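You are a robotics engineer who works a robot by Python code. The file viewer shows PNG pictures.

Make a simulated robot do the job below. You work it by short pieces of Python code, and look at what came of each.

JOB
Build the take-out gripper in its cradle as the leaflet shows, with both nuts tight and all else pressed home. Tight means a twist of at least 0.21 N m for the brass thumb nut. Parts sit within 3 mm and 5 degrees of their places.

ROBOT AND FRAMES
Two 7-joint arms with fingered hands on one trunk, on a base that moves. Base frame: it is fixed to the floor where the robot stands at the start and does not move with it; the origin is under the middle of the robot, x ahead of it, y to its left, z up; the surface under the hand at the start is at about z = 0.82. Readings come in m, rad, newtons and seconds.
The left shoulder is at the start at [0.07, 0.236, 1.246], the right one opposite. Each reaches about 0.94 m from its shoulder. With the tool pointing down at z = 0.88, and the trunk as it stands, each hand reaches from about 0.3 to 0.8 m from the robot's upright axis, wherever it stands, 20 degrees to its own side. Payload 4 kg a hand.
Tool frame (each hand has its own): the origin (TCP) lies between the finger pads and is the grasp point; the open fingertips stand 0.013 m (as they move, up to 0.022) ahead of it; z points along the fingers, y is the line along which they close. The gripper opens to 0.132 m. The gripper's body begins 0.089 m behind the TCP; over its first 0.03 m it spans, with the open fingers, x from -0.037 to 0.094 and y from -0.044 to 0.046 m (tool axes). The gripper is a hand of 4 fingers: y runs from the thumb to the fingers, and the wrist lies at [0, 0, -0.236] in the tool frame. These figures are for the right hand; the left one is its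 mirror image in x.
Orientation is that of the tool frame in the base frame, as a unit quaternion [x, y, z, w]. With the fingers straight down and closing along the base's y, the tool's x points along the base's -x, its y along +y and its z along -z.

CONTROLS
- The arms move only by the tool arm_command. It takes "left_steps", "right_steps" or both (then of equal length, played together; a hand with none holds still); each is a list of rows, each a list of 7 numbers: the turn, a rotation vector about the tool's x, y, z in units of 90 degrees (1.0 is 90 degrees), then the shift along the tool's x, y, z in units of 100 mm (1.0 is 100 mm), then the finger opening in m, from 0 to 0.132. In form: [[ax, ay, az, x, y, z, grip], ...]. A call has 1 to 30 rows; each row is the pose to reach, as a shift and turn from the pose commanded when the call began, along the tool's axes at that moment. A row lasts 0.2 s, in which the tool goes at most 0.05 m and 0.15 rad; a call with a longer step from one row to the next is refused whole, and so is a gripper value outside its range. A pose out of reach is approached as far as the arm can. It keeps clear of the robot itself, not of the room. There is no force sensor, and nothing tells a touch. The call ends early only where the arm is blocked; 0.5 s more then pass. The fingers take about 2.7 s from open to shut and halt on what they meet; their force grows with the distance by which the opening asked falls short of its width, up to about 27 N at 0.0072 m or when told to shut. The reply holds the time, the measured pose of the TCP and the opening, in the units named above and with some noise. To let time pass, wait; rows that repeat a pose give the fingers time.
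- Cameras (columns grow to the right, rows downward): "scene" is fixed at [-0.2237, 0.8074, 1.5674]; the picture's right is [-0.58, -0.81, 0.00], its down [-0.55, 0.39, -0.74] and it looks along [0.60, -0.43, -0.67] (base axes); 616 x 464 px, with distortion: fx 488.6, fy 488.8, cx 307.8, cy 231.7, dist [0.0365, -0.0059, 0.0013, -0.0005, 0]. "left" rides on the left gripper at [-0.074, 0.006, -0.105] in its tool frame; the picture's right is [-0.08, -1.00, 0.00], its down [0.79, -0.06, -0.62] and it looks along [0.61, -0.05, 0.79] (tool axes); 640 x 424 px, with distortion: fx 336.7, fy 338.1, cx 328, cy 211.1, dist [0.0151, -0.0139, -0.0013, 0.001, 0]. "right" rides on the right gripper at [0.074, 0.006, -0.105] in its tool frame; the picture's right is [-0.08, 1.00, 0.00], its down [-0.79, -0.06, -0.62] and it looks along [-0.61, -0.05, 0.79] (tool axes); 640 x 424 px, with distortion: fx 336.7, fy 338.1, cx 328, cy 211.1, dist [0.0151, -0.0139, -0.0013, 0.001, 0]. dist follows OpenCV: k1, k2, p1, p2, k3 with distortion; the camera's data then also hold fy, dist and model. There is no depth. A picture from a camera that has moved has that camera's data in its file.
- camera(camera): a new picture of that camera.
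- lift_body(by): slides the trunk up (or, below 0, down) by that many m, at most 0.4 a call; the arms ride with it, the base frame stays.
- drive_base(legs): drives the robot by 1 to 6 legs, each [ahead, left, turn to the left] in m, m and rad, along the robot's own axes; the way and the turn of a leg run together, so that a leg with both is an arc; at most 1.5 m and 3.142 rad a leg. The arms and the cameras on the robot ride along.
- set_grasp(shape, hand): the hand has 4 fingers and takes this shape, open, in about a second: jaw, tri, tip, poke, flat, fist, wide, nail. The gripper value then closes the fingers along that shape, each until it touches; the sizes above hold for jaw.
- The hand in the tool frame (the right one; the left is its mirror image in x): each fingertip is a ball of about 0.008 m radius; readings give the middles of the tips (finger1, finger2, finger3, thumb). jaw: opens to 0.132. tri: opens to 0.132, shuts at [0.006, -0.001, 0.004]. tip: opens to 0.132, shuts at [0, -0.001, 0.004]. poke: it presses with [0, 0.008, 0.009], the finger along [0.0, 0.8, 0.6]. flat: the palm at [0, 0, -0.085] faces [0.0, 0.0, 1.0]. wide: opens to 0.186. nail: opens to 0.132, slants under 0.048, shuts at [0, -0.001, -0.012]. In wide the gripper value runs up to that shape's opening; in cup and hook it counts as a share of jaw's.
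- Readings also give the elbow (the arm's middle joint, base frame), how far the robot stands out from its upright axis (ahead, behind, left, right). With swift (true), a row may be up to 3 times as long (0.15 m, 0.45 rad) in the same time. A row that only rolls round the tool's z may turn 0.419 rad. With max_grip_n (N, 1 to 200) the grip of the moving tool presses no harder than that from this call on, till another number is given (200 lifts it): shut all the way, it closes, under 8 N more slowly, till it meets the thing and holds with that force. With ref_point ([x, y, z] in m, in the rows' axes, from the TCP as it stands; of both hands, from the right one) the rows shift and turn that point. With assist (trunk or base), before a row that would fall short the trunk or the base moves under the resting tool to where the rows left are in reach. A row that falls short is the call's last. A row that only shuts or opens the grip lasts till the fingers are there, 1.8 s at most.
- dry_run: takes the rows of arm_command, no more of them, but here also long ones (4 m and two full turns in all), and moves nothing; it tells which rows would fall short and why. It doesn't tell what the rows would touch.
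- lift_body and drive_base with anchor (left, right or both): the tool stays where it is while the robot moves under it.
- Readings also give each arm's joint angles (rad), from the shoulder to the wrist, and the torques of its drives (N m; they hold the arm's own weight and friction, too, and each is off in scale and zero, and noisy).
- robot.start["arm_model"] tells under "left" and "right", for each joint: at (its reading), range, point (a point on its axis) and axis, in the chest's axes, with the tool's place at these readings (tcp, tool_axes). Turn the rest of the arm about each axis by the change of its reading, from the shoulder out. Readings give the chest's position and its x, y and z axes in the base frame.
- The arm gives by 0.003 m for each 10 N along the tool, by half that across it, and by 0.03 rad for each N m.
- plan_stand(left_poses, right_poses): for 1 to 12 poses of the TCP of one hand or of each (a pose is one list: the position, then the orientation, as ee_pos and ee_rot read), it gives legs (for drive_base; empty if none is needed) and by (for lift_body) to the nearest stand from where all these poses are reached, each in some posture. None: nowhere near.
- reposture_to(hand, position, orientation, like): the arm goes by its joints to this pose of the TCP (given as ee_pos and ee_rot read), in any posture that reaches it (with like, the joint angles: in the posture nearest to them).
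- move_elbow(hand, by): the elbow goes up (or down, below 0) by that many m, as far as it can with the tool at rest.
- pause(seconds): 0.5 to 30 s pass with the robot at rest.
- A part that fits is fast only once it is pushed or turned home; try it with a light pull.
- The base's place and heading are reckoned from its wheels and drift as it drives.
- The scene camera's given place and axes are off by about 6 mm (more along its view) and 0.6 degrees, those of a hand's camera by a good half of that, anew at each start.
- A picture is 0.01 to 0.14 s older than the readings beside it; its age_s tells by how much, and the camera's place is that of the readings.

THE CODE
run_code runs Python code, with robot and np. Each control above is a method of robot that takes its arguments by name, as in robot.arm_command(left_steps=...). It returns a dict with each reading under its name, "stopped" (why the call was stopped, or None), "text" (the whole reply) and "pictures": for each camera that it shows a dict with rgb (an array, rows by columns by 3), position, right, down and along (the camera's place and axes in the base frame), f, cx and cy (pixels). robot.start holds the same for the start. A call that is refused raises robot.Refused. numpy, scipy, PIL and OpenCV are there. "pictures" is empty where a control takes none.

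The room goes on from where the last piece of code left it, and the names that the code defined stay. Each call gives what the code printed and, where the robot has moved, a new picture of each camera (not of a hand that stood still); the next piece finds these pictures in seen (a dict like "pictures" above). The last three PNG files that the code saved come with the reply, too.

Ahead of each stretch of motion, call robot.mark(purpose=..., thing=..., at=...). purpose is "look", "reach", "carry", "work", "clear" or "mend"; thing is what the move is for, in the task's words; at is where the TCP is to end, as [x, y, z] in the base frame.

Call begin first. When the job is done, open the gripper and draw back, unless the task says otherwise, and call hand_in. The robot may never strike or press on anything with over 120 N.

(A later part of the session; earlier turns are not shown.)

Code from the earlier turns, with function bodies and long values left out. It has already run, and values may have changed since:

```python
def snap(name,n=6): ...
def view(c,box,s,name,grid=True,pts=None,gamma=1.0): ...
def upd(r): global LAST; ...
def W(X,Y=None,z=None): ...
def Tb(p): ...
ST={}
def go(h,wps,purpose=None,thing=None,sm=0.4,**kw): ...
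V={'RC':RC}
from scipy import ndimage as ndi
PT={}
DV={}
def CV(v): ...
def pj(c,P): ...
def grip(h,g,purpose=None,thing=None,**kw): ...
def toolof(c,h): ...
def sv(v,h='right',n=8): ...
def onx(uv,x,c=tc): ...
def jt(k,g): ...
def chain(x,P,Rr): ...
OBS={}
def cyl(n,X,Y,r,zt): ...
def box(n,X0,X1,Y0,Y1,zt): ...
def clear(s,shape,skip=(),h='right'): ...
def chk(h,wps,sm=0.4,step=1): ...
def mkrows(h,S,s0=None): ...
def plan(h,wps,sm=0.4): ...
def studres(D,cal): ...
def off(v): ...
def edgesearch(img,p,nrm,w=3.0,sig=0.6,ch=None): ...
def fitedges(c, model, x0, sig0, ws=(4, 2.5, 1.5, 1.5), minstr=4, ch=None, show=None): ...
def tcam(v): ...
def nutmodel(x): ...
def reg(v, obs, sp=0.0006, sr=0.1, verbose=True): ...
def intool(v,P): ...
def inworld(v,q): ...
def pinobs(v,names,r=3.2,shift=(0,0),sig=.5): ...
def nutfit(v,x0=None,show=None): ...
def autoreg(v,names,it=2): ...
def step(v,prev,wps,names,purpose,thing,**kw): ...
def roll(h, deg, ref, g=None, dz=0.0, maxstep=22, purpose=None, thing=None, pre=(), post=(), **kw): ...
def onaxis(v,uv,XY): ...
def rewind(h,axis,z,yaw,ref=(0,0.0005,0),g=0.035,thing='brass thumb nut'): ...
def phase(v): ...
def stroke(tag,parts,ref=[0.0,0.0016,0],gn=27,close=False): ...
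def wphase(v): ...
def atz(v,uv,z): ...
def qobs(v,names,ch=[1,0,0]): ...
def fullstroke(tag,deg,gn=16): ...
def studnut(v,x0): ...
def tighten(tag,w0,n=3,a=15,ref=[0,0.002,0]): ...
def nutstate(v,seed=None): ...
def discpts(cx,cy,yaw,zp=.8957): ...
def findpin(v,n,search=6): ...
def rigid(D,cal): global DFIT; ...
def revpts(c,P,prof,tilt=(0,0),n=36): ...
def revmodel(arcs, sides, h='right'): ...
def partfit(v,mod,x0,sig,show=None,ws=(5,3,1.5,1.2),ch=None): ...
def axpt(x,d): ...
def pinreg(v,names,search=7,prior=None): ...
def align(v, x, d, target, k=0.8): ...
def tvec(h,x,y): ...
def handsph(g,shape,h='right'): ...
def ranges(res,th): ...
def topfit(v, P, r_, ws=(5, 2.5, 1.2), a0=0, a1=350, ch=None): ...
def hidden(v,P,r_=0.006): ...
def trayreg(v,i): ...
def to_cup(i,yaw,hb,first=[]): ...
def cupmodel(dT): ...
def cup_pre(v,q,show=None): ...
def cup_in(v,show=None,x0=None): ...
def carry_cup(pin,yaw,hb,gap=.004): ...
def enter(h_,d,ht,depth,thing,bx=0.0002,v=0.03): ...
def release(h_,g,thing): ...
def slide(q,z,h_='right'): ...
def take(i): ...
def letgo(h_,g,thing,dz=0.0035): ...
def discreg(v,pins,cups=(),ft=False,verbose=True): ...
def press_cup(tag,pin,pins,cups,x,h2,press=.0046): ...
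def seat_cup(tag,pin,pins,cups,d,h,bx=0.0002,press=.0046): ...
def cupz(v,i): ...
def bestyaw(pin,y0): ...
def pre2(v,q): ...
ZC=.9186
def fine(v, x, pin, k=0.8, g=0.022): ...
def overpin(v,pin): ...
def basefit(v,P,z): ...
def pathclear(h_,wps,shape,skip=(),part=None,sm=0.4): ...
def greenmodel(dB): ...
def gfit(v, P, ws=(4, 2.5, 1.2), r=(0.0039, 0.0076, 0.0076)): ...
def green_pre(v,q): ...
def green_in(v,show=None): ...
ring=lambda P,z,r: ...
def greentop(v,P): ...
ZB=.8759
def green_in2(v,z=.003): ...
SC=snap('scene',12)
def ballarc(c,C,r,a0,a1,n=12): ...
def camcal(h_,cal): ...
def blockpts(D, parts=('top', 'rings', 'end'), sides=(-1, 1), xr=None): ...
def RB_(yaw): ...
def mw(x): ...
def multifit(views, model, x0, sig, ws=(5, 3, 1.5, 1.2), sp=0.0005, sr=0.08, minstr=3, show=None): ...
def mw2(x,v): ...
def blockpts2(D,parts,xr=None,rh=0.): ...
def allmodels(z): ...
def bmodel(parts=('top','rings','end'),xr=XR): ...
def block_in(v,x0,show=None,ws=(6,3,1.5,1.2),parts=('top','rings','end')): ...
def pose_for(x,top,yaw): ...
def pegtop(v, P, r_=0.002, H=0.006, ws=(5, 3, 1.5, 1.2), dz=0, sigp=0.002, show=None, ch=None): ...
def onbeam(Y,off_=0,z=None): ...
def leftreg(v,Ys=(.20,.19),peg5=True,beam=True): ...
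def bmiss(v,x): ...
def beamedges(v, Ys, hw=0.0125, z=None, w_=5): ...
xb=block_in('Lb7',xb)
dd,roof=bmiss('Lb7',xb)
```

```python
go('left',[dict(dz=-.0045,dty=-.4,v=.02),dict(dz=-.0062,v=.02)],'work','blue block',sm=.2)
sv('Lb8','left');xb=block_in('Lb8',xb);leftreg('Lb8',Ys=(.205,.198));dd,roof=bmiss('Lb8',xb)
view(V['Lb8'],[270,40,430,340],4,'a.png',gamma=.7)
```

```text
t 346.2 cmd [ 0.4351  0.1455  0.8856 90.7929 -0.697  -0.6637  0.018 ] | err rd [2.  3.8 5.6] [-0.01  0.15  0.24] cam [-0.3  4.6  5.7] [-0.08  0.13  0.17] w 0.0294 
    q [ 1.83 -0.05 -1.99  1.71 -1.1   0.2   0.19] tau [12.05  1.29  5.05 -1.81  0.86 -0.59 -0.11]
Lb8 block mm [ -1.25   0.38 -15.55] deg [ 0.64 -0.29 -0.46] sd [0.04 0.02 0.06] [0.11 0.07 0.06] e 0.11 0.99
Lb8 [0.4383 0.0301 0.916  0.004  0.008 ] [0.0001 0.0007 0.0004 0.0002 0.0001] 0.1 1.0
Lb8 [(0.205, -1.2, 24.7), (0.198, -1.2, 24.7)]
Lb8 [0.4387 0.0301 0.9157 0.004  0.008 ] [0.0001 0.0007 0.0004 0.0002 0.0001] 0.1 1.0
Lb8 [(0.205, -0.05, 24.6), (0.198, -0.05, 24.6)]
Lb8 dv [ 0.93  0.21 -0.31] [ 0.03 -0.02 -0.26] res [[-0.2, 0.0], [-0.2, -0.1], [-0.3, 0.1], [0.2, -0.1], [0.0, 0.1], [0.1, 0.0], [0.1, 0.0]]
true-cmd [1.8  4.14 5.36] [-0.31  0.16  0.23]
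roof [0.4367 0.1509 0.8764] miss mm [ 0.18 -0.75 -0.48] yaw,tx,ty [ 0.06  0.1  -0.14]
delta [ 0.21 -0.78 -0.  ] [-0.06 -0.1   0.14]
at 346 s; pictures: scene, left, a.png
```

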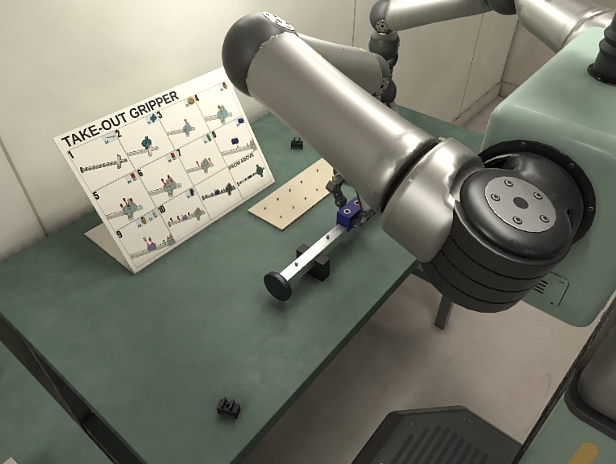

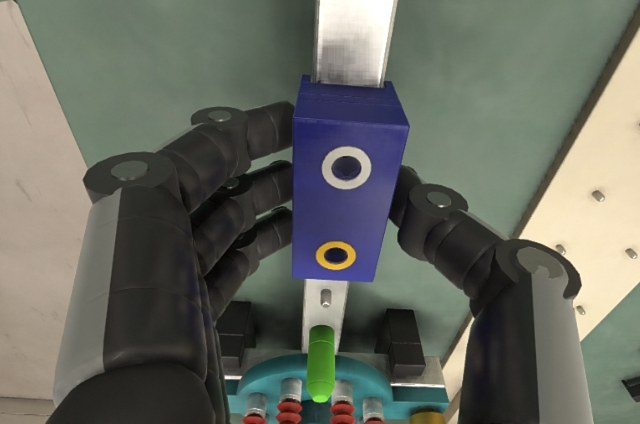

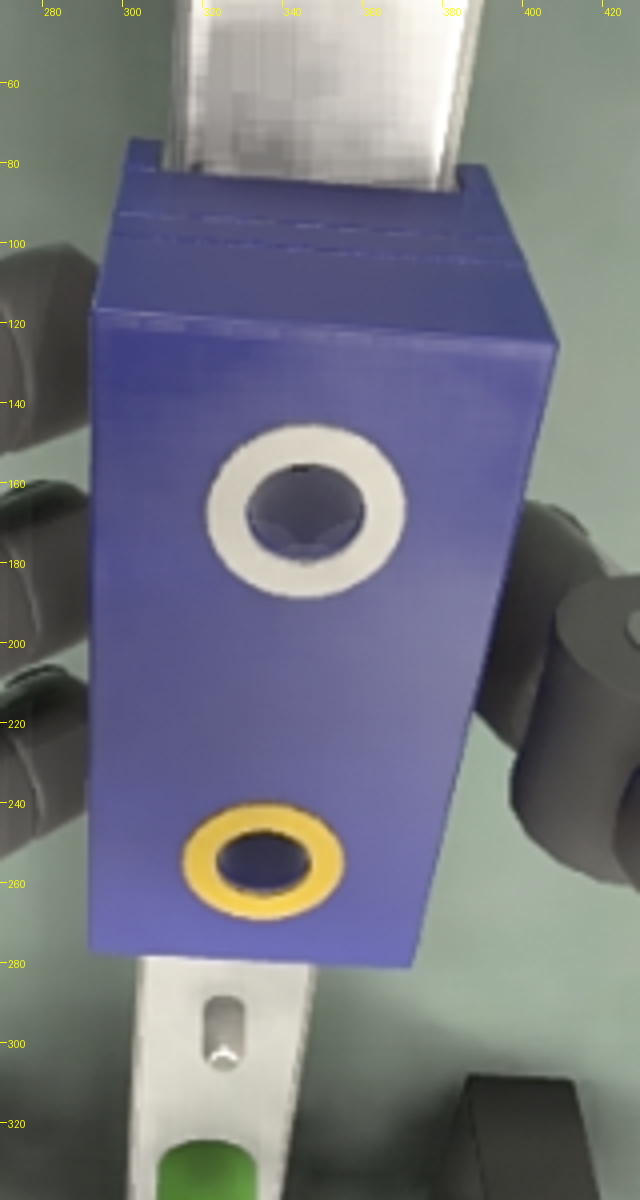

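```python
go('left',[dict(dz=-.003,v=.02)],'work','blue block',sm=.2)
sv('Lb9','left');xb=block_in('Lb9',xb);leftreg('Lb9',Ys=(.205,.198));dd,roof=bmiss('Lb9',xb)
go('left',[dict(z=.8950,v=.04)],'work','blue block',sm=.2)
sv('Lb10','left');xb=block_in('Lb10',xb);leftreg('Lb10',Ys=(.205,.198));dd,roof=bmiss('Lb10',xb)
```

```text
t 346.8 cmd [ 0.4351  0.1455  0.8826 90.7929 -0.697  -0.6637  0.018 ] | err rd [2.  3.6 8.1] [0.05 0.32 0.22] cam [-0.3  4.5  8.3] [-0.02  0.19  0.13] w 0.0298 
    q [ 1.83 -0.05 -1.99  1.71 -1.1   0.2   0.19] tau [11.14 -0.18  4.44 -1.6   1.16 -0.32 -0.1 ]
Lb9 block mm [ -1.3    0.28 -16.07] deg [ 0.48 -0.34 -0.37] sd [0.04 0.02 0.06] [0.11 0.06 0.06] e 0.11 0.99
Lb9 [0.4385 0.03   0.916  0.004  0.008 ] [0.0001 0.0007 0.0003 0.0002 0.0001] 0.09 1.0
Lb9 [(0.205, -1.05, 24.6), (0.198, -1.1, 24.7)]
Lb9 [0.4387 0.03   0.9156 0.004  0.008 ] [0.0001 0.0007 0.0003 0.0002 0.0001] 0.09 1.0
Lb9 [(0.205, 0.0, 24.5), (0.198, -0.05, 24.6)]
Lb9 dv [ 0.8   0.15 -0.43] [ 0.03 -0.   -0.27] res [[-0.2, 0.1], [-0.2, -0.1], [-0.4, 0.1], [0.2, -0.2], [-0.1, 0.2], [0.0, 0.0], [0.2, 0.0]]
true-cmd [1.67 4.01 7.76] [-0.25  0.26  0.2 ]
roof [0.4366 0.1509 0.8763] miss mm [ 0.26 -0.69 -0.41] yaw,tx,ty [ 0.02  0.04 -0.12]
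delta [ 0.27 -0.72 -0.  ] [-0.02 -0.04  0.12]
t 347.6 cmd [ 0.4351  0.1455  0.895  90.7929 -0.697  -0.6637  0.018 ] | err rd [ 1.7  4.7 -2.4] [-0.11 -0.08  0.35] cam [ 1.3  3.9 -2.2] [-0.13 -0.12  0.42] w 0.0307 
    q [ 1.83 -0.05 -1.98  1.72 -1.1   0.21  0.19] tau [19.57  2.92 11.04 -2.05  0.53  0.04 -0.02]
Lb10 block mm [ -1.25   1.2  -14.51] deg [ 0.95 -0.18 -0.46] sd [0.04 0.02 0.06] [0.11 0.07 0.06] e 0.11 1.0
Lb10 [0.4381 0.0308 0.9167 0.004  0.0079] [0.0001 0.0007 0.0004 0.0002 0.0001] 0.1 1.0
Lb10 [(0.205, -1.15, 24.8), (0.198, -1.15, 24.8)]
Lb10 [0.4386 0.0307 0.916  0.004  0.0079] [0.0001 0.0007 0.0004 0.0002 0.0001] 0.1 1.0
Lb10 [(0.205, -0.05, 24.6), (0.198, -0.05, 24.6)]
Lb10 dv [ 1.    0.14 -0.73] [-0.    0.02 -0.21] res [[-0.1, -0.0], [-0.1, 0.0], [-0.5, 0.0], [0.1, -0.2], [-0.3, 0.3], [0.1, -0.0], [0.1, -0.0]]
true-cmd [ 2.48  4.15 -3.02] [-0.33 -0.12  0.39]
roof [0.4366 0.1509 0.8764] miss mm [ 0.23 -0.74 -0.51] yaw,tx,ty [ 0.04  0.13 -0.08]
delta [ 0.26 -0.76 -0.  ] [-0.04 -0.13  0.08]
at 348 s; pictures: scene
```

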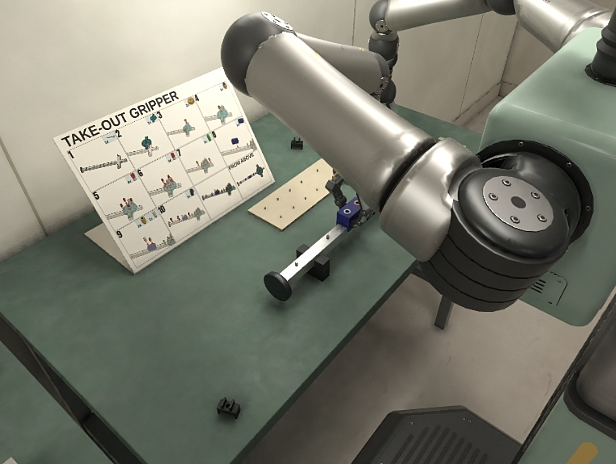

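```python
robot.mark(purpose='clear',thing='blue block',at=[float(a) for a in W(ST['left'][:3])])
r=upd(robot.set_grasp(shape='tip',hand='left'));ST['left'][6]=.132;print(r['t'],r['stopped'],r['left_gripper_width'])
box('block',.420,.454,.116,.184,.907)
CC=np.array([.3374,.6104]);OL=np.array([.0005,.0027,.0012])
w=[dict(z=.925,dY=.02,v=.16),dict(X=.41,Y=.33,z=.95,yaw=100,tx=0,ty=0,g=.09),dict(X=.35,Y=.56,z=.93,yaw=111,g=.055),dict(X=CC[0]-OL[0],Y=CC[1]-OL[1],z=.885,yaw=113.7,g=.05)]
pathclear('left',w,'tip');chk('left',w)
go('left',w,'reach','black clip')
sv('Lc1','left');view(V['Lc1'],[260,40,420,200],6,'a.png',gamma=.5)
```

```text
348.6 None 0.131
16 . . . . . . . . . . . . . . . .
16 rows: every row is in reach
t 353.0 cmd [  0.3369   0.6077   0.885  113.7      0.       0.       0.05  ] | err rd [0.7 3.5 0.8] [-0.14  0.25 -0.06] cam [-0.5  2.9  1.4] [-0.08  0.22 -0.06] w 0.0497 
    q [ 2.07  1.46 -2.28  2.32 -1.38 -0.11 -0.34] tau [ 7.33 -6.33  7.47  0.34 -0.03  0.03  0.01]
at 353 s; pictures: scene, left, a.png
```

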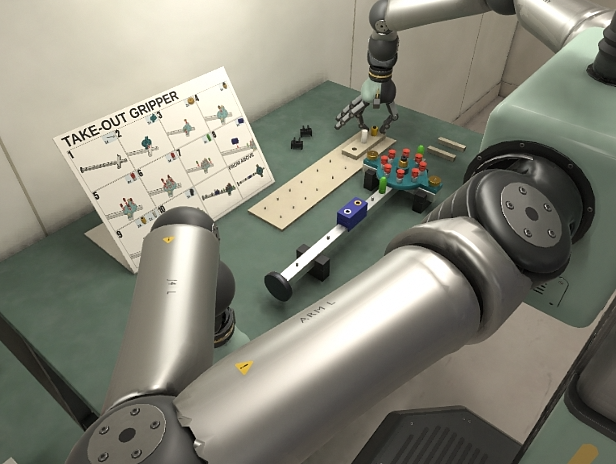

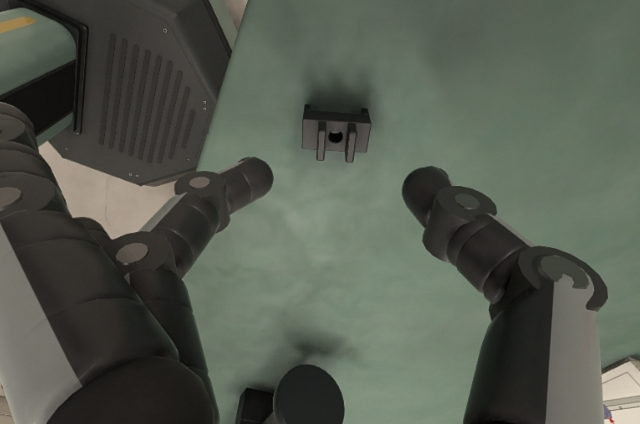

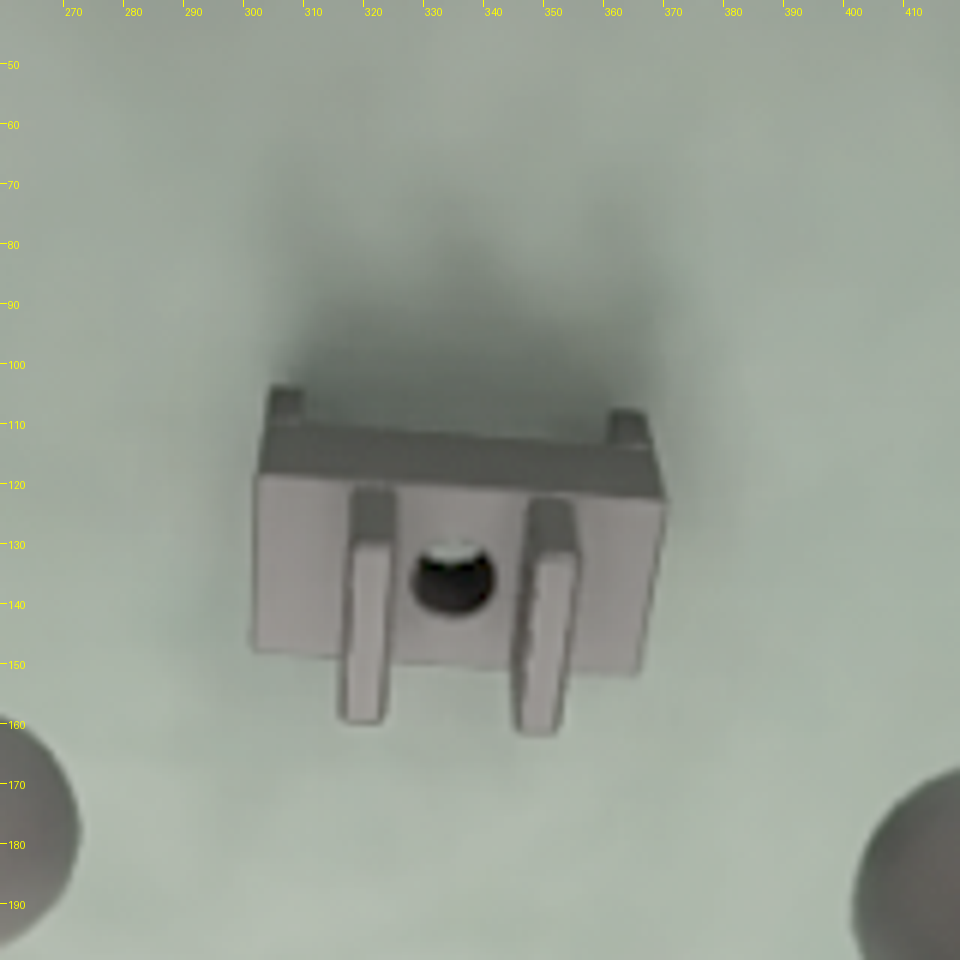

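```python
sv('b2b');DV['b2b']=np.zeros(6);v='b2b'
for k in range(2):
    obs=[]
    uv,e,ok,xx=topfit(v,PT['white'],.0072);obs.append((PT['white'],uv,.5));print(e,ok,xx)
    uv,e,ok,xx=topfit(v,PT['b2'],.0044,a0=100,a1=260);obs.append((PT['b2'],uv,.7));print(e,ok,xx)
    reg(v,obs,verbose=k==1)
off(v);q=intool(v,np.r_[PT['b2'][:2],.841]);print(q*1e3)
B2={}
def b2model(dB,H=.022,Hc=.025): return revmodel([(dB-H,0,348),(dB-Hc,105,255),(dB,-72,72)],[(dB-.008,dB-.002)])
best=[]
for H in (.020,.021,.022,.023):
    dB=q[2]-.004;m=b2model(dB,H,H+.003)
    x=partfit(v,m,[q[0],q[1],.004,0,0,.0089,.0044,.0089,.0089],[.001,.001,1e-5,.001,.001,.0004,.0004,.0004,.0004],ws=(4,2.5,1.2),show='a.png' if H==.022 else None)
```

```text
0.13621118729940782 1.0 [ 0.6264 -0.1662  0.0074]
0.09825365041486597 1.0 [ 0.6274 -0.217   0.0046]
0.1676266681981405 1.0 [ 0.626  -0.1662  0.0073]
0.09572676684147001 1.0 [ 0.627  -0.2166  0.0046]
b2b dv [-0.   -0.12 -0.84] [ 0.02  0.01 -0.03] res [[0.0, 0.4], [-0.1, -1.9]]
true-cmd [1.23 0.41 0.95] [-0.33  0.21 -0.09]
[ 0.5215 -0.0047 19.9511]
b2b part mm [-1.49 -0.04  4.  ] tilt [-0.  0.] r [9.19 4.85 9.72 9.14] sd [0.05 0.03 0.01] [0.1 0.1] e 0.18 1.0
b2b part mm [-0.77 -0.01  4.  ] tilt [-0.  0.] r [9.1  4.79 9.21 9.06] sd [0.05 0.03 0.01] [0.1 0.1] e 0.15 1.0
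b2b part mm [-0.1   0.02  4.  ] tilt [-0. -0.] r [9.02 4.7  8.74 8.97] sd [0.05 0.03 0.01] [0.1 0.1] e 0.18 1.0
b2b part mm [0.61 0.06 4.  ] tilt [ 0. -0.] r [8.93 4.63 8.17 8.84] sd [0.05 0.03 0.01] [0.1 0.1] e 0.21 1.0
at 353 s; pictures: a.png
```

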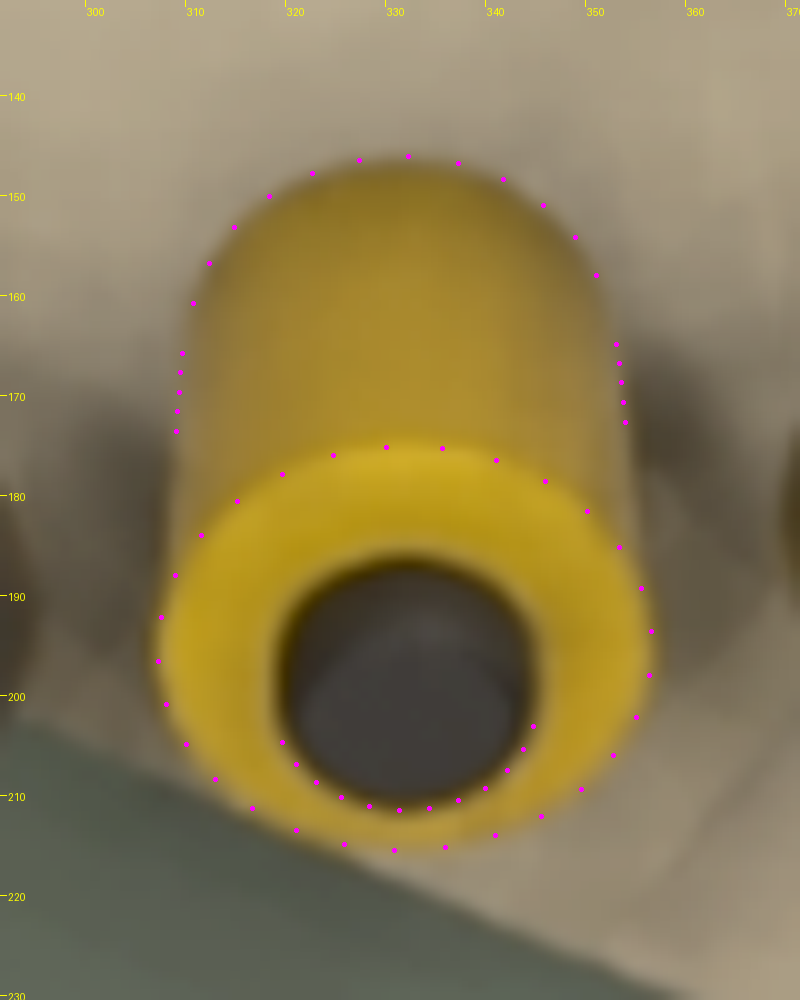

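```python
dB=q[2]-.004;m=b2model(dB,.022,.025)
x=partfit(v,m,[q[0],q[1],.004,0,0,.009,.0047,.0088,.009],[.001,.001,1e-5,.001,.001,.0002,.0004,.0004,.0004],ws=(4,2.5,1.2));B2.update(dB=dB,m=m,x0=x)
HB_=np.array([.4371,.1315,.9066]);HW_=np.array([.4365,.1692,.9066])
grip('right',0.008,'reach','small brass fitting',max_grip_n=18);OBS.pop('b2')
O0=np.array([.0010,.0010,.0009]);p=HB_
w=[dict(dz=.017,v=.05),dict(z=.915,v=.16),dict(X=.60,Y=-.16,z=.955),dict(X=.53,Y=.04,z=.965),dict(X=p[0]-O0[0]+.01,Y=p[1]-O0[1]-.008,z=.962,yaw=-55),dict(X=p[0]-O0[0],Y=p[1]-O0[1],z=.955,v=.1),dict(z=.9066+.004+.012+.02-O0[2],v=.06)]
pathclear('right',w,'tip',part=(.009,.033));chk('right',w)
go('right',w,'carry','small brass fitting')
sv('b2c');x=partfit('b2c',B2['m'],B2['x0'],[.001,.003,.001,.1,.1,1e-6,1e-6,1e-6,1e-6],ws=(7,4,2.5,1.2))
view(V['b2c'],[250,40,410,230],6,'a.png',gamma=.7)
```

```text
b2b part mm [-0.09  0.02  4.  ] tilt [ 0. -0.] r [9.02 4.71 8.73 8.97] sd [0.05 0.03 0.01] [0.1 0.1] e 0.2 1.0
t 354.5 cmd [  0.6256  -0.2167   0.86   -55.       0.       0.       0.008 ] | err rd [2.3 0.5 2.4] [-0.24  0.25 -0.04] cam [0.5 0.8 1. ] [-0.37  0.27 -0.09] w 0.0142 
    q [ 1.74  0.74 -2.21  1.1  -1.14  0.34  1.37] tau [23.09 -2.28  6.73 -2.57 -0.16 -0.31  0.14]
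16 -9part-rack -4part-rack . . . . . . . . . . . 13part-block 5part-block 2part-block
16 rows: every row is in reach
t 358.7 cmd [  0.4361   0.1305   0.9417 -55.       0.       0.       0.008 ] | err rd [1.2 1.8 0.7] [-0.24  0.19 -0.13] cam [ 1.2  1.6 -0.7] [-0.39  0.3  -0.11] w 0.0142 
    q [ 1.92  0.45 -1.95  2.09 -1.23  0.16  2.59] tau [19.56 -0.47  8.05 -0.28 -0.01 -0.37  0.2 ]
b2c part mm [-0.2  -0.78  3.37] tilt [ 1.7 -0.3] r [9.02 4.71 8.73 8.97] sd [0.18 0.03 0.25] [0.2 0.3] e 0.2 0.95
at 359 s; pictures: scene, right, a.png
```

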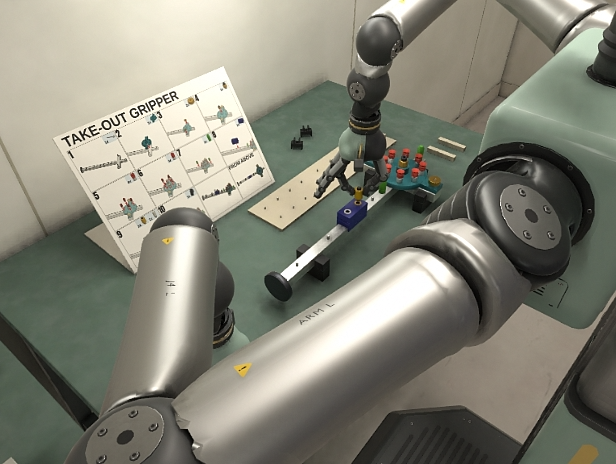

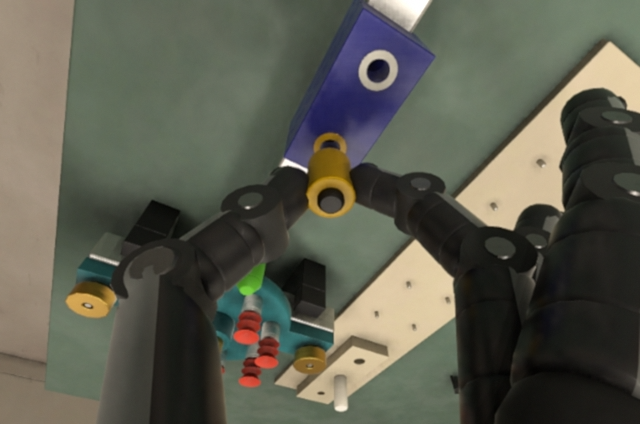

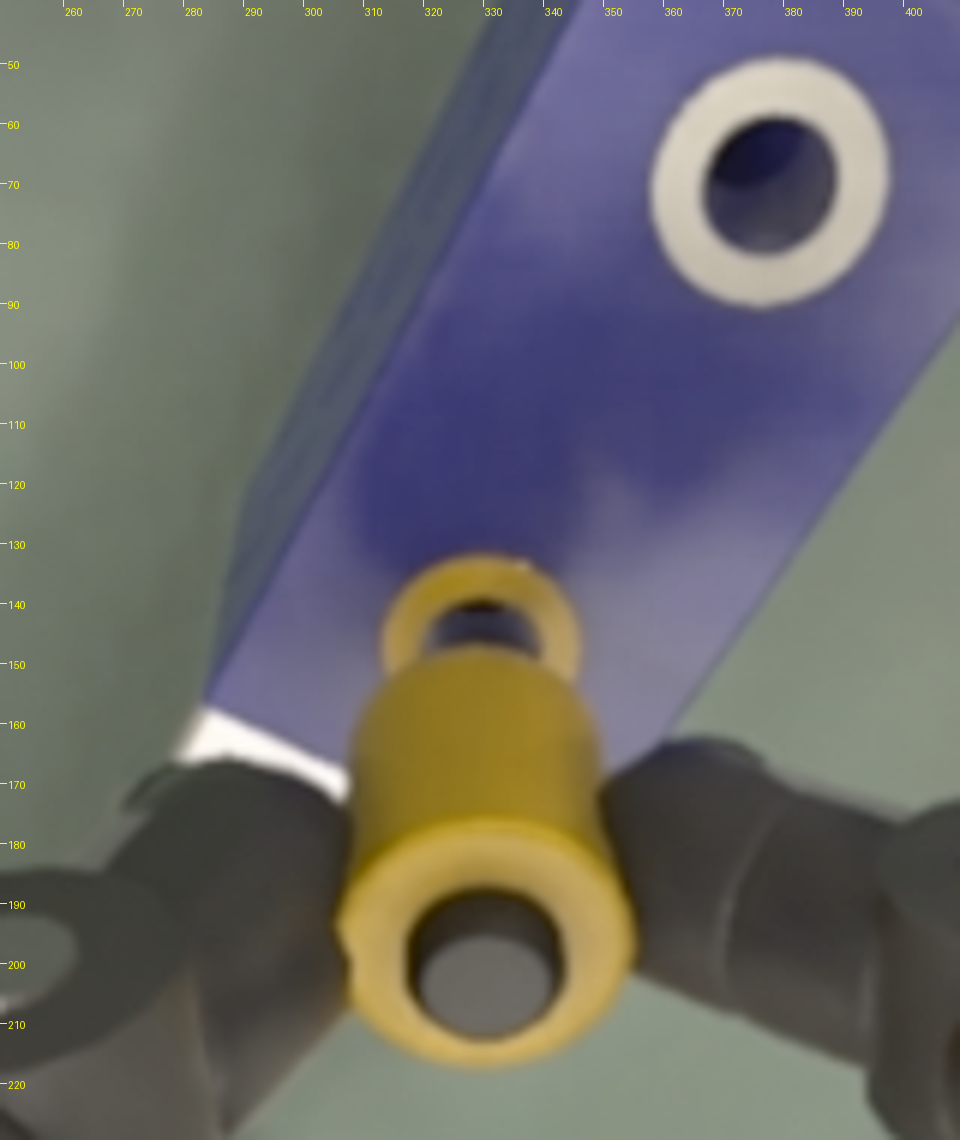

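```python
def ringfit(v,P,a0=0,a1=345,ws=(4,2.5,1.2)):
    c=dict(CV(v));c['rgb']=V[v]['rgb'];d=Tb(c['position'])-P;a=np.radians(np.linspace(a0,a1,24))+np.arctan2(d[1],d[0])
    U=np.c_[np.cos(a),np.sin(a),0*a];T=W(np.c_[-np.sin(a),np.cos(a),0*a])
    x,sd,e,ok=fitedges(c,lambda x:(W(np.r_[U*x[2],U*x[3]]+[x[0],x[1],P[2]]),np.r_[T,T]),[P[0],P[1],.00748,.00442],[.003,.003,.0001,.0001],ws=ws,minstr=3)
    print(' ring',x.round(4),round(e,2),round(ok,2));return np.r_[x[:2],P[2]],pj(c,[x[0],x[1],P[2]])
v='b2c';DV[v]=np.zeros(6)
def blockreg(v,brass=(-75,75),white=(0,345),cups=(1,2,3),verbose=True):
    DV[v]=np.zeros(6)
    for k in range(2):
        obs=[]
        for i in cups:
            P=np.r_[PT['Q%d'%i][:2],ZC];uv,e,ok,xx=topfit(v,P,.0085)
            if e<.4 and ok>.7: obs.append((P,uv,.6))
        if white: obs.append((HW_,ringfit(v,HW_,*white)[1],.4))
        if brass: obs.append((HB_,ringfit(v,HB_,*brass)[1],.4))
        reg(v,obs,sp=.0008,verbose=k==1)
    return off(v)
discreg(v,[],[1,2,3]);ringfit(v,HW_);ringfit(v,HB_,-80,80)
blockreg(v)
SP=.0085
d,h=align(v,x,B2['dB']+SP,HB_,k=.8);print(d,h)
view(SC if False else snap('scene',10),[335,175,385,230],20,'a.png')
```

```text
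cup 1 0.23 1.0 8.59
cup 2 0.19 1.0 8.57
cup 3 0.1 1.0 8.57
b2c dv [-0.21 -0.06 -0.16] [ 0.01  0.01 -0.01] res [[0.1, 0.0], [-0.1, -0.0], [-0.1, -0.1]]
true-cmd [ 0.99  1.72 -0.15] [-0.33  0.24 -0.11]
 ring [0.4361 0.1698 0.0076 0.0044] 0.09 1.0
 ring [0.4368 0.1318 0.0075 0.0044] 0.13 1.0
 ring [0.4363 0.1698 0.0076 0.0044] 0.08 1.0
 ring [0.437  0.1317 0.0075 0.0044] 0.11 1.0
 ring [0.4365 0.1693 0.0075 0.0044] 0.09 1.0
 ring [0.4371 0.1314 0.0075 0.0044] 0.11 1.0
b2c dv [ 0.34 -0.52 -0.48] [ 0.01  0.   -0.06] res [[-0.1, -0.1], [-0.1, -0.1], [-0.2, -0.0], [-0.0, 0.3], [0.1, -0.2]]
true-cmd [ 1.4   1.13 -0.48] [-0.38  0.24 -0.11]
tip [0.4366 0.1304 0.9134] miss [ 0.53  1.06 -6.81] delta [0.14 0.54 0.03] [-0.    0.79  1.08]
{'dX': np.float64(0.0001438369459773603), 'dY': np.float64(0.0005357661049662787), 'dtx': np.float64(0.7929488834974814), 'dty': np.float64(1.0761709882758435)} 0.006810106500791058
at 359 s; pictures: a.png
```

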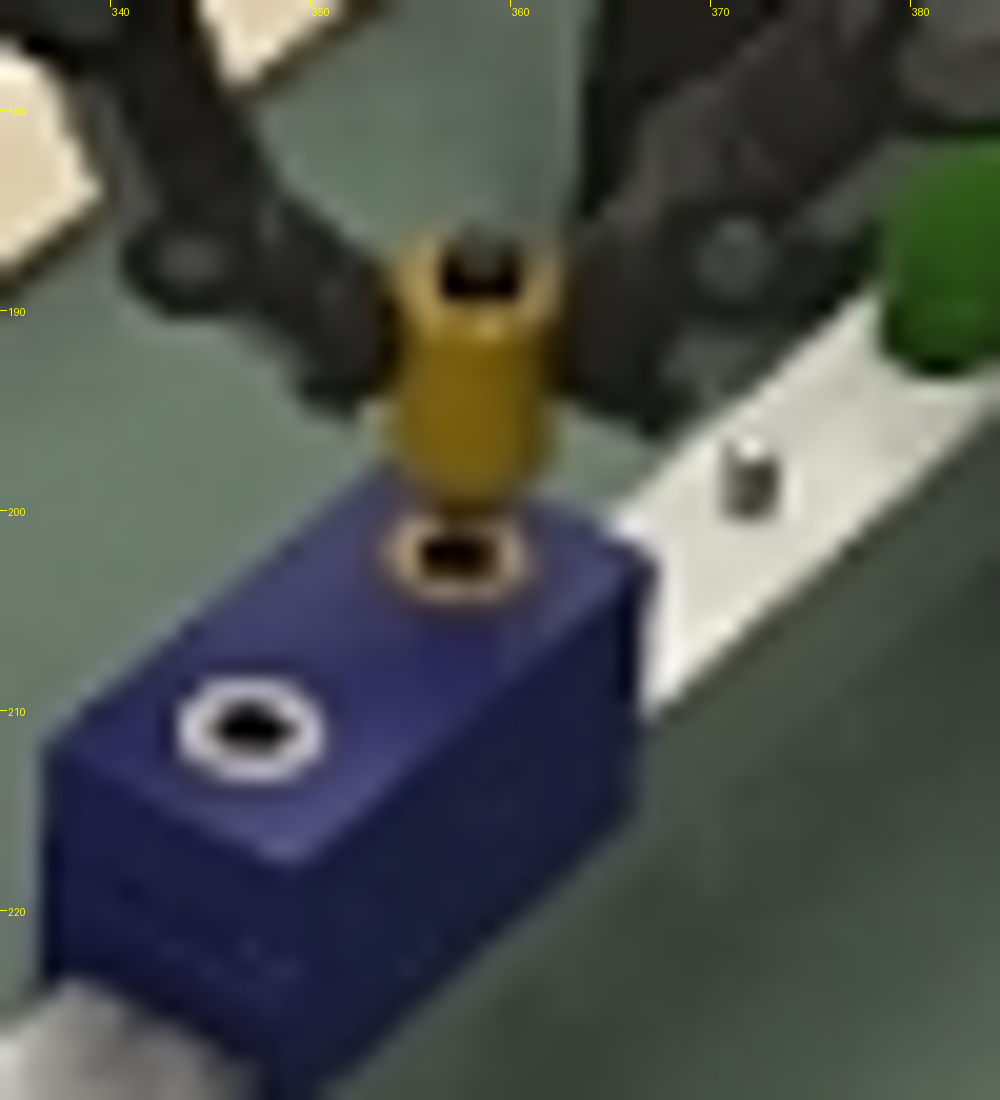

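```python
enter('right',d,h,0.0035,'small brass fitting',bx=0.0001)
def b2_in(v,x0):
    x=partfit(v,B2['m'],x0,[.001,.003,.0008,.1,.1,1e-6,1e-6,1e-6,1e-6],ws=(6,4,2.5,1.2));return x
sv('b2d');x=b2_in('b2d',x);o=blockreg('b2d',brass=None);d,h=align('b2d',x,B2['dB']+SP,HB_,k=.8)
view(V['b2d'],[280,110,380,230],8,'a.png',gamma=.7)
```

```text
t 359.8 cmd [  0.4362   0.1311   0.9314 -55.       0.7929   1.0762   0.008 ] | err rd [ 0.5 -0.3 -0.4] [ 0.01 -0.07 -0.04] cam [-0.2  0.8  0.1] [-0.05  0.04 -0.04] w 0.0142 
    q [ 1.9   0.46 -1.98  2.1  -1.18  0.11  2.58] tau [19.26 -1.04  8.53 -0.4   0.08 -0.43  0.14]
b2d part mm [ 0.04 -0.73  3.12] tilt [1.6 0.2] r [9.02 4.71 8.73 8.97] sd [0.21 0.04 0.28] [0.2 0.4] e 0.26 0.95
 ring [0.4359 0.1683 0.0076 0.0044] 0.09 1.0
 ring [0.4365 0.1692 0.0076 0.0044] 0.09 1.0
b2d dv [ 0.64  0.88 -0.85] [ 0.05  0.01 -0.01] res [[0.1, -0.2], [-0.0, -0.1], [-0.0, -0.1], [0.1, 0.0]]
true-cmd [ 0.98  0.96 -0.99] [-0.03 -0.02  0.01]
tip [0.4363 0.1319 0.9028] miss [ 0.8  -0.36  3.78] delta [ 0.54 -0.25  0.01] [ 0.01  0.53 -0.22]
at 360 s; pictures: scene, right, a.png
```

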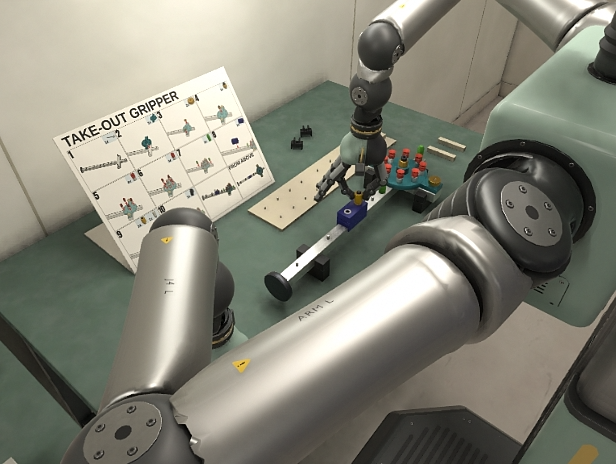

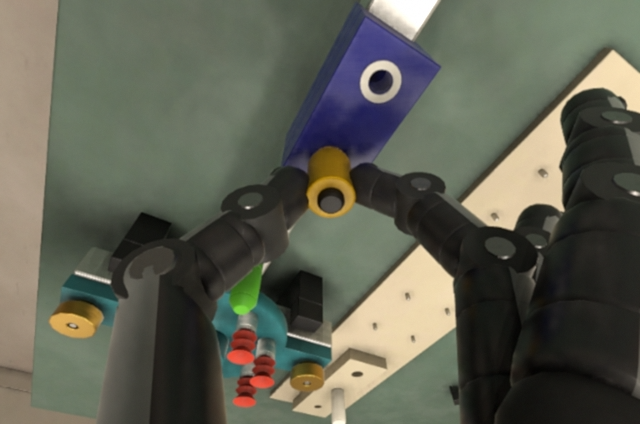

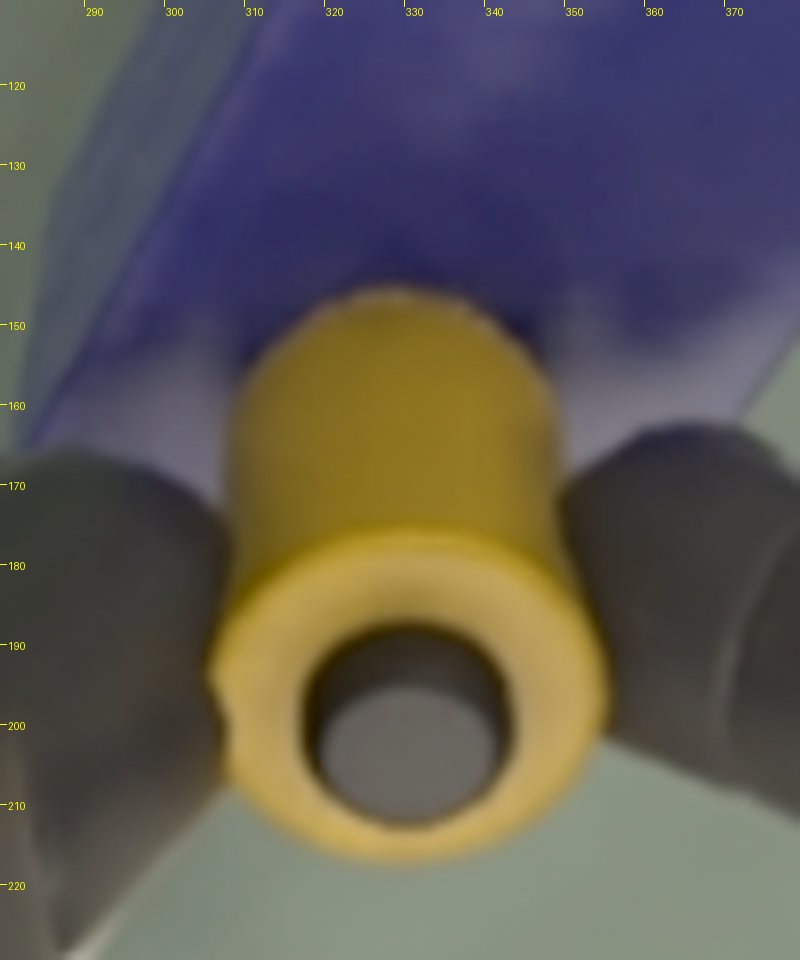

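```python
go('right',[dict(dz=-.002,dX=.0003,dY=-.0001,v=.02),dict(dz=-.0075,v=.02)],'work','small brass fitting')
sv('b2e');x=b2_in('b2e',x);o=blockreg('b2e',brass=None);d,h=align('b2e',x,B2['dB'],HB_,k=.8)
def ztop(v,x,d,P):
    uv=pj(CV(v),inworld(v,axpt(x,d)));z,miss=onaxis(v,uv,P);print('on axis z',round(z,4),'off',round(miss*1e3,2));return z
ztop('b2e',x,B2['dB']-.022,HB_);ztop('b2e',x,B2['dB'],HB_)
view(V['b2e'],[280,110,380,230],8,'a.png',gamma=.7)
```

```text
t 360.9 cmd [  0.4365   0.131    0.9219 -55.       0.7929   1.0762   0.008 ] | err rd [-0.   1.8  4.4] [ 0.01  0.18 -0.08] cam [0.4 1.1 3.2] [0.06 0.16 0.05] w 0.0141 
    q [ 1.89  0.45 -1.98  2.09 -1.18  0.09  2.57] tau [15.73 -1.41  6.3  -0.21  0.34 -0.53  0.14]
b2e part mm [-0.1  -0.58  2.44] tilt [ 1.4 -0.3] r [9.02 4.71 8.73 8.97] sd [0.17 0.04 0.24] [0.2 0.3] e 0.18 0.97
 ring [0.4358 0.1696 0.0076 0.0044] 0.09 1.0
 ring [0.4365 0.1692 0.0076 0.0044] 0.1 1.0
b2e dv [ 0.9  -0.33 -0.63] [ 0.05  0.02 -0.05] res [[0.1, -0.2], [0.0, -0.1], [-0.3, -0.1], [0.1, 0.1]]
true-cmd [0.95 0.93 3.18] [-0.01  0.17  0.04]
tip [0.4371 0.1316 0.9067] miss [ 0.04 -0.11 -0.06] delta [ 0.04 -0.08 -0.  ] [ 0.    0.02 -0.07]
on axis z 0.9286 off 0.01
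on axis z 0.9065 off 0.02
at 361 s; pictures: scene, right, a.png
```

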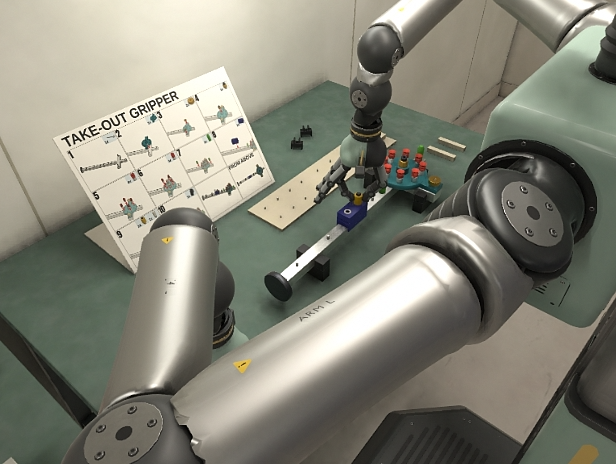

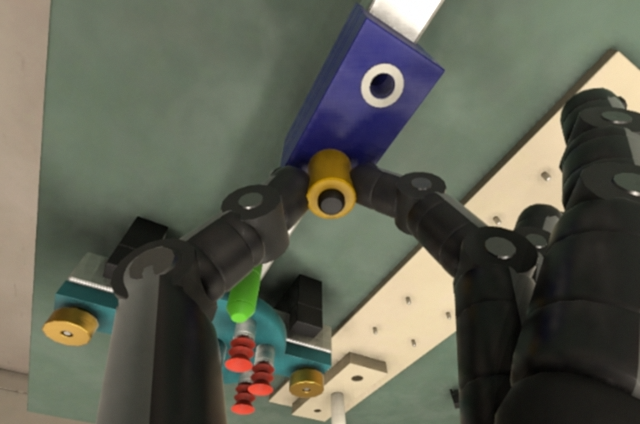

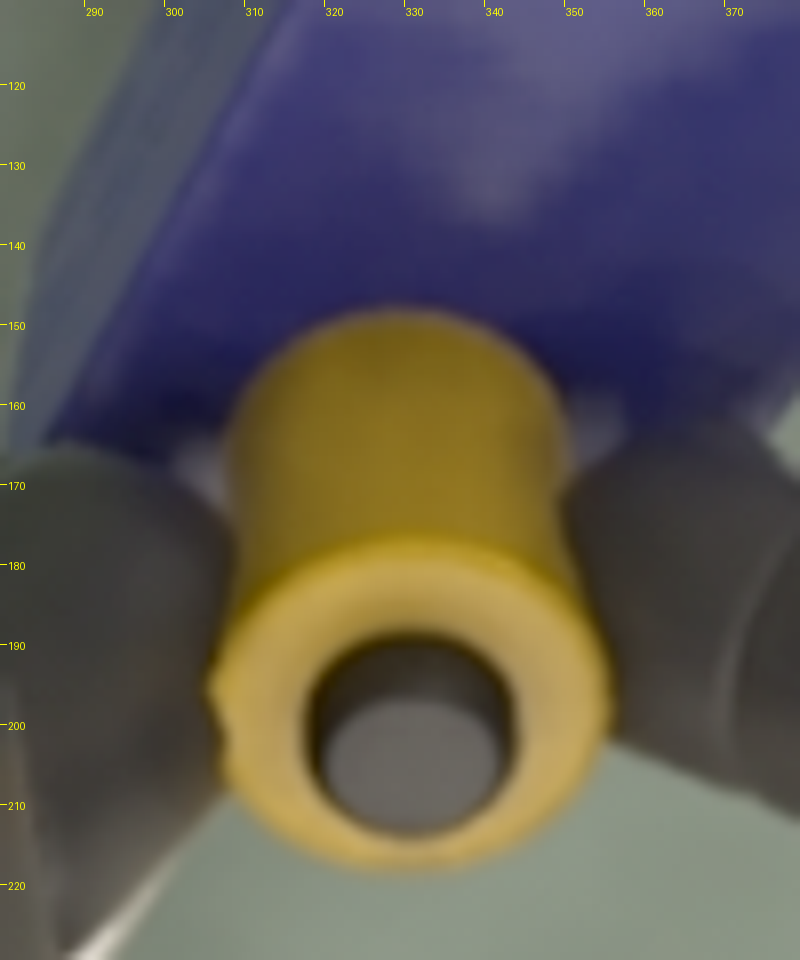

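```python
go('right',[dict(z=.9288,v=.03)],'work','small brass fitting')
sv('b2f');x=b2_in('b2f',x);o=blockreg('b2f',brass=None);ztop('b2f',x,B2['dB']-.022,HB_);ztop('b2f',x,B2['dB'],HB_)
```

```text
t 361.8 cmd [  0.4365   0.131    0.9288 -55.       0.7929   1.0762   0.008 ] | err rd [ 0.5  0.5 -1.1] [ 0.12  0.02 -0.11] cam [-0.5  2.8 -2.3] [-0.03  0.06  0.06] w 0.014 
    q [ 1.89  0.46 -1.98  2.1  -1.18  0.1   2.58] tau [20.87 -0.89  9.43 -1.81 -0.1  -0.51  0.2 ]
b2f part mm [-0.04 -0.57  3.27] tilt [ 1.2 -0.2] r [9.02 4.71 8.73 8.97] sd [0.18 0.04 0.25] [0.2 0.3] e 0.17 0.95
 ring [0.4358 0.1699 0.0076 0.0044] 0.09 1.0
 ring [0.4365 0.1692 0.0076 0.0044] 0.09 1.0
b2f dv [ 0.93 -0.5  -0.51] [ 0.05  0.02 -0.05] res [[0.1, -0.2], [-0.1, -0.1], [-0.2, -0.1], [0.1, 0.1]]
true-cmd [ 0.78  0.89 -2.19] [-0.01  0.04  0.02]
on axis z 0.9291 off 0.14
on axis z 0.9069 off 0.12
at 362 s; pictures: scene
```

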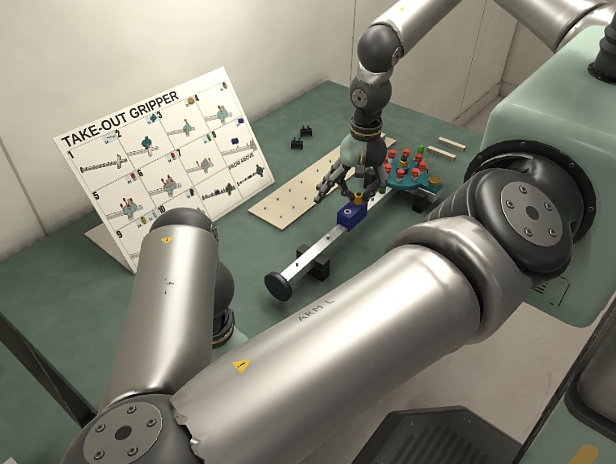

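```python
go('right',[dict(z=.9185,v=.025)],'work','small brass fitting')
sv('b2g');x=b2_in('b2g',x);o=blockreg('b2g',brass=None);ztop('b2g',x,B2['dB']-.022,HB_);ztop('b2g',x,B2['dB'],HB_)
```

```text
t 362.9 cmd [  0.4365   0.131    0.9185 -55.       0.7929   1.0762   0.008 ] | err rd [ 0.8 -0.1  7.5] [0.01 0.15 0.08] cam [0.6 1.7 5.6] [0.07 0.19 0.15] w 0.0146 
    q [ 1.88  0.45 -1.98  2.09 -1.18  0.1   2.57] tau [14.81 -1.8   5.62 -1.61  0.35 -1.15  0.19]
b2g part mm [-0.23 -1.03  2.08] tilt [ 2.  -0.1] r [9.02 4.71 8.73 8.97] sd [0.18 0.04 0.25] [0.3 0.3] e 0.2 0.97
 ring [0.436  0.1689 0.0076 0.0044] 0.08 1.0
 ring [0.4365 0.1692 0.0076 0.0044] 0.08 1.0
b2g dv [0.35 0.42 0.06] [ 0.   -0.   -0.02] res [[0.0, -0.1], [0.0, 0.0], [-0.2, 0.0], [0.1, 0.0]]
true-cmd [1.15 1.09 6.62] [0.02 0.18 0.12]
on axis z 0.9292 off 0.14
on axis z 0.907 off 0.33
at 363 s; pictures: scene
```

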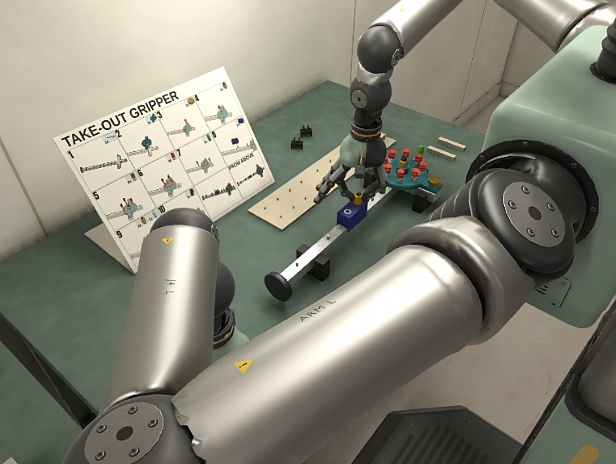

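```python
cyl('b2on',HB_[0],HB_[1],.009,.932)
letgo('right',0.029,'small brass fitting',dz=.0072)
O0=np.array([.0011,.0006,.0009]);p=PT['white']
w=[dict(z=0.95,v=0.12),dict(z=0.958,dX=0.016,dY=-0.010),dict(X=.57,Y=-.06,z=.948,yaw=-60,tx=0,ty=0,g=.027),dict(p=[p[0]-O0[0],p[1]-O0[1]+.003,.908],yaw=-62),dict(Y=p[1]-O0[1],z=.895,v=.1),dict(z=.870-O0[2],v=.08)]
pathclear('right',w,'tip',skip=['white'])
go('right',w,'reach','white silencer')
v='wa';sv(v);DV[v]=np.zeros(6)
uv,e,ok,xx=topfit(v,PT['white'],.0073);print(e,ok,xx);reg(v,[(PT['white'],uv,.4)]);off(v)
q=intool(v,PT['white']);print(q*1e3)
WH={}
def whmodel(dB,H=.036): return revmodel([(dB-H,0,348),(dB,-72,72)],[(dB-.012,dB-.002)])
for H in (.035,.036,.037):
    dB=q[2]+H-.004;m=whmodel(dB,H)
    x=partfit(v,m,[q[0],q[1],.004,0,0,.0073,.0074,.0074],[.001,.001,1e-5,.001,.001,.0004,.0004,.0004],ws=(4,2.5,1.2),show='a.png' if H==.036 else None)
```

```text
t 364.6 cmd [  0.4365   0.131    0.9257 -55.       0.7929   1.0762   0.029 ] | err rd [ 0.4 -0.3  0.8] [ 0.01 -0.    0.05] cam [ 1.2  0.4 -1. ] [-0.    0.01  0.01] w 0.0321 
    q [ 1.88  0.46 -1.97  2.09 -1.19  0.1   2.57] tau [19.6  -0.52  8.66 -0.17 -0.02 -0.31  0.19]
14 5b2on 8b2on . . . . . . . . . . . 15rack
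t 368.4 cmd [  0.625   -0.1669   0.8691 -62.       0.       0.       0.027 ] | err rd [-1.7 -0.3  1.4] [-0.03  0.04 -0.32] cam [0.4 0.6 0. ] [-0.03 -0.04 -0.22] w 0.0271 
    q [ 1.74  0.71 -2.16  1.2  -1.17  0.28  1.6 ] tau [23.64 -1.6   7.98 -1.4   0.01 -0.32  0.25]
0.1396705068004087 1.0 [ 0.6254 -0.1665  0.0074]
wa dv [0.56 0.39 0.04] [-0.  0.  0.] res [[0.1, 0.0]]
true-cmd [-0.02  0.4   0.75] [-0.03 -0.   -0.27]
[-0.3771  1.0653 -7.0729]
wa part mm [-0.36  1.08  4.  ] tilt [-0.  0.] r [7.34 8.22 7.87] sd [0.04 0.03 0.01] [0.1 0.1] e 0.12 0.98
wa part mm [-0.38  1.07  4.  ] tilt [-0. -0.] r [7.34 7.89 7.88] sd [0.04 0.03 0.01] [0.1 0.1] e 0.09 1.0
wa part mm [-0.39  1.04  4.  ] tilt [ 0. -0.] r [7.34 7.53 7.85] sd [0.04 0.03 0.01] [0.1 0.1] e 0.16 0.98
at 368 s; pictures: scene, right, a.png
```

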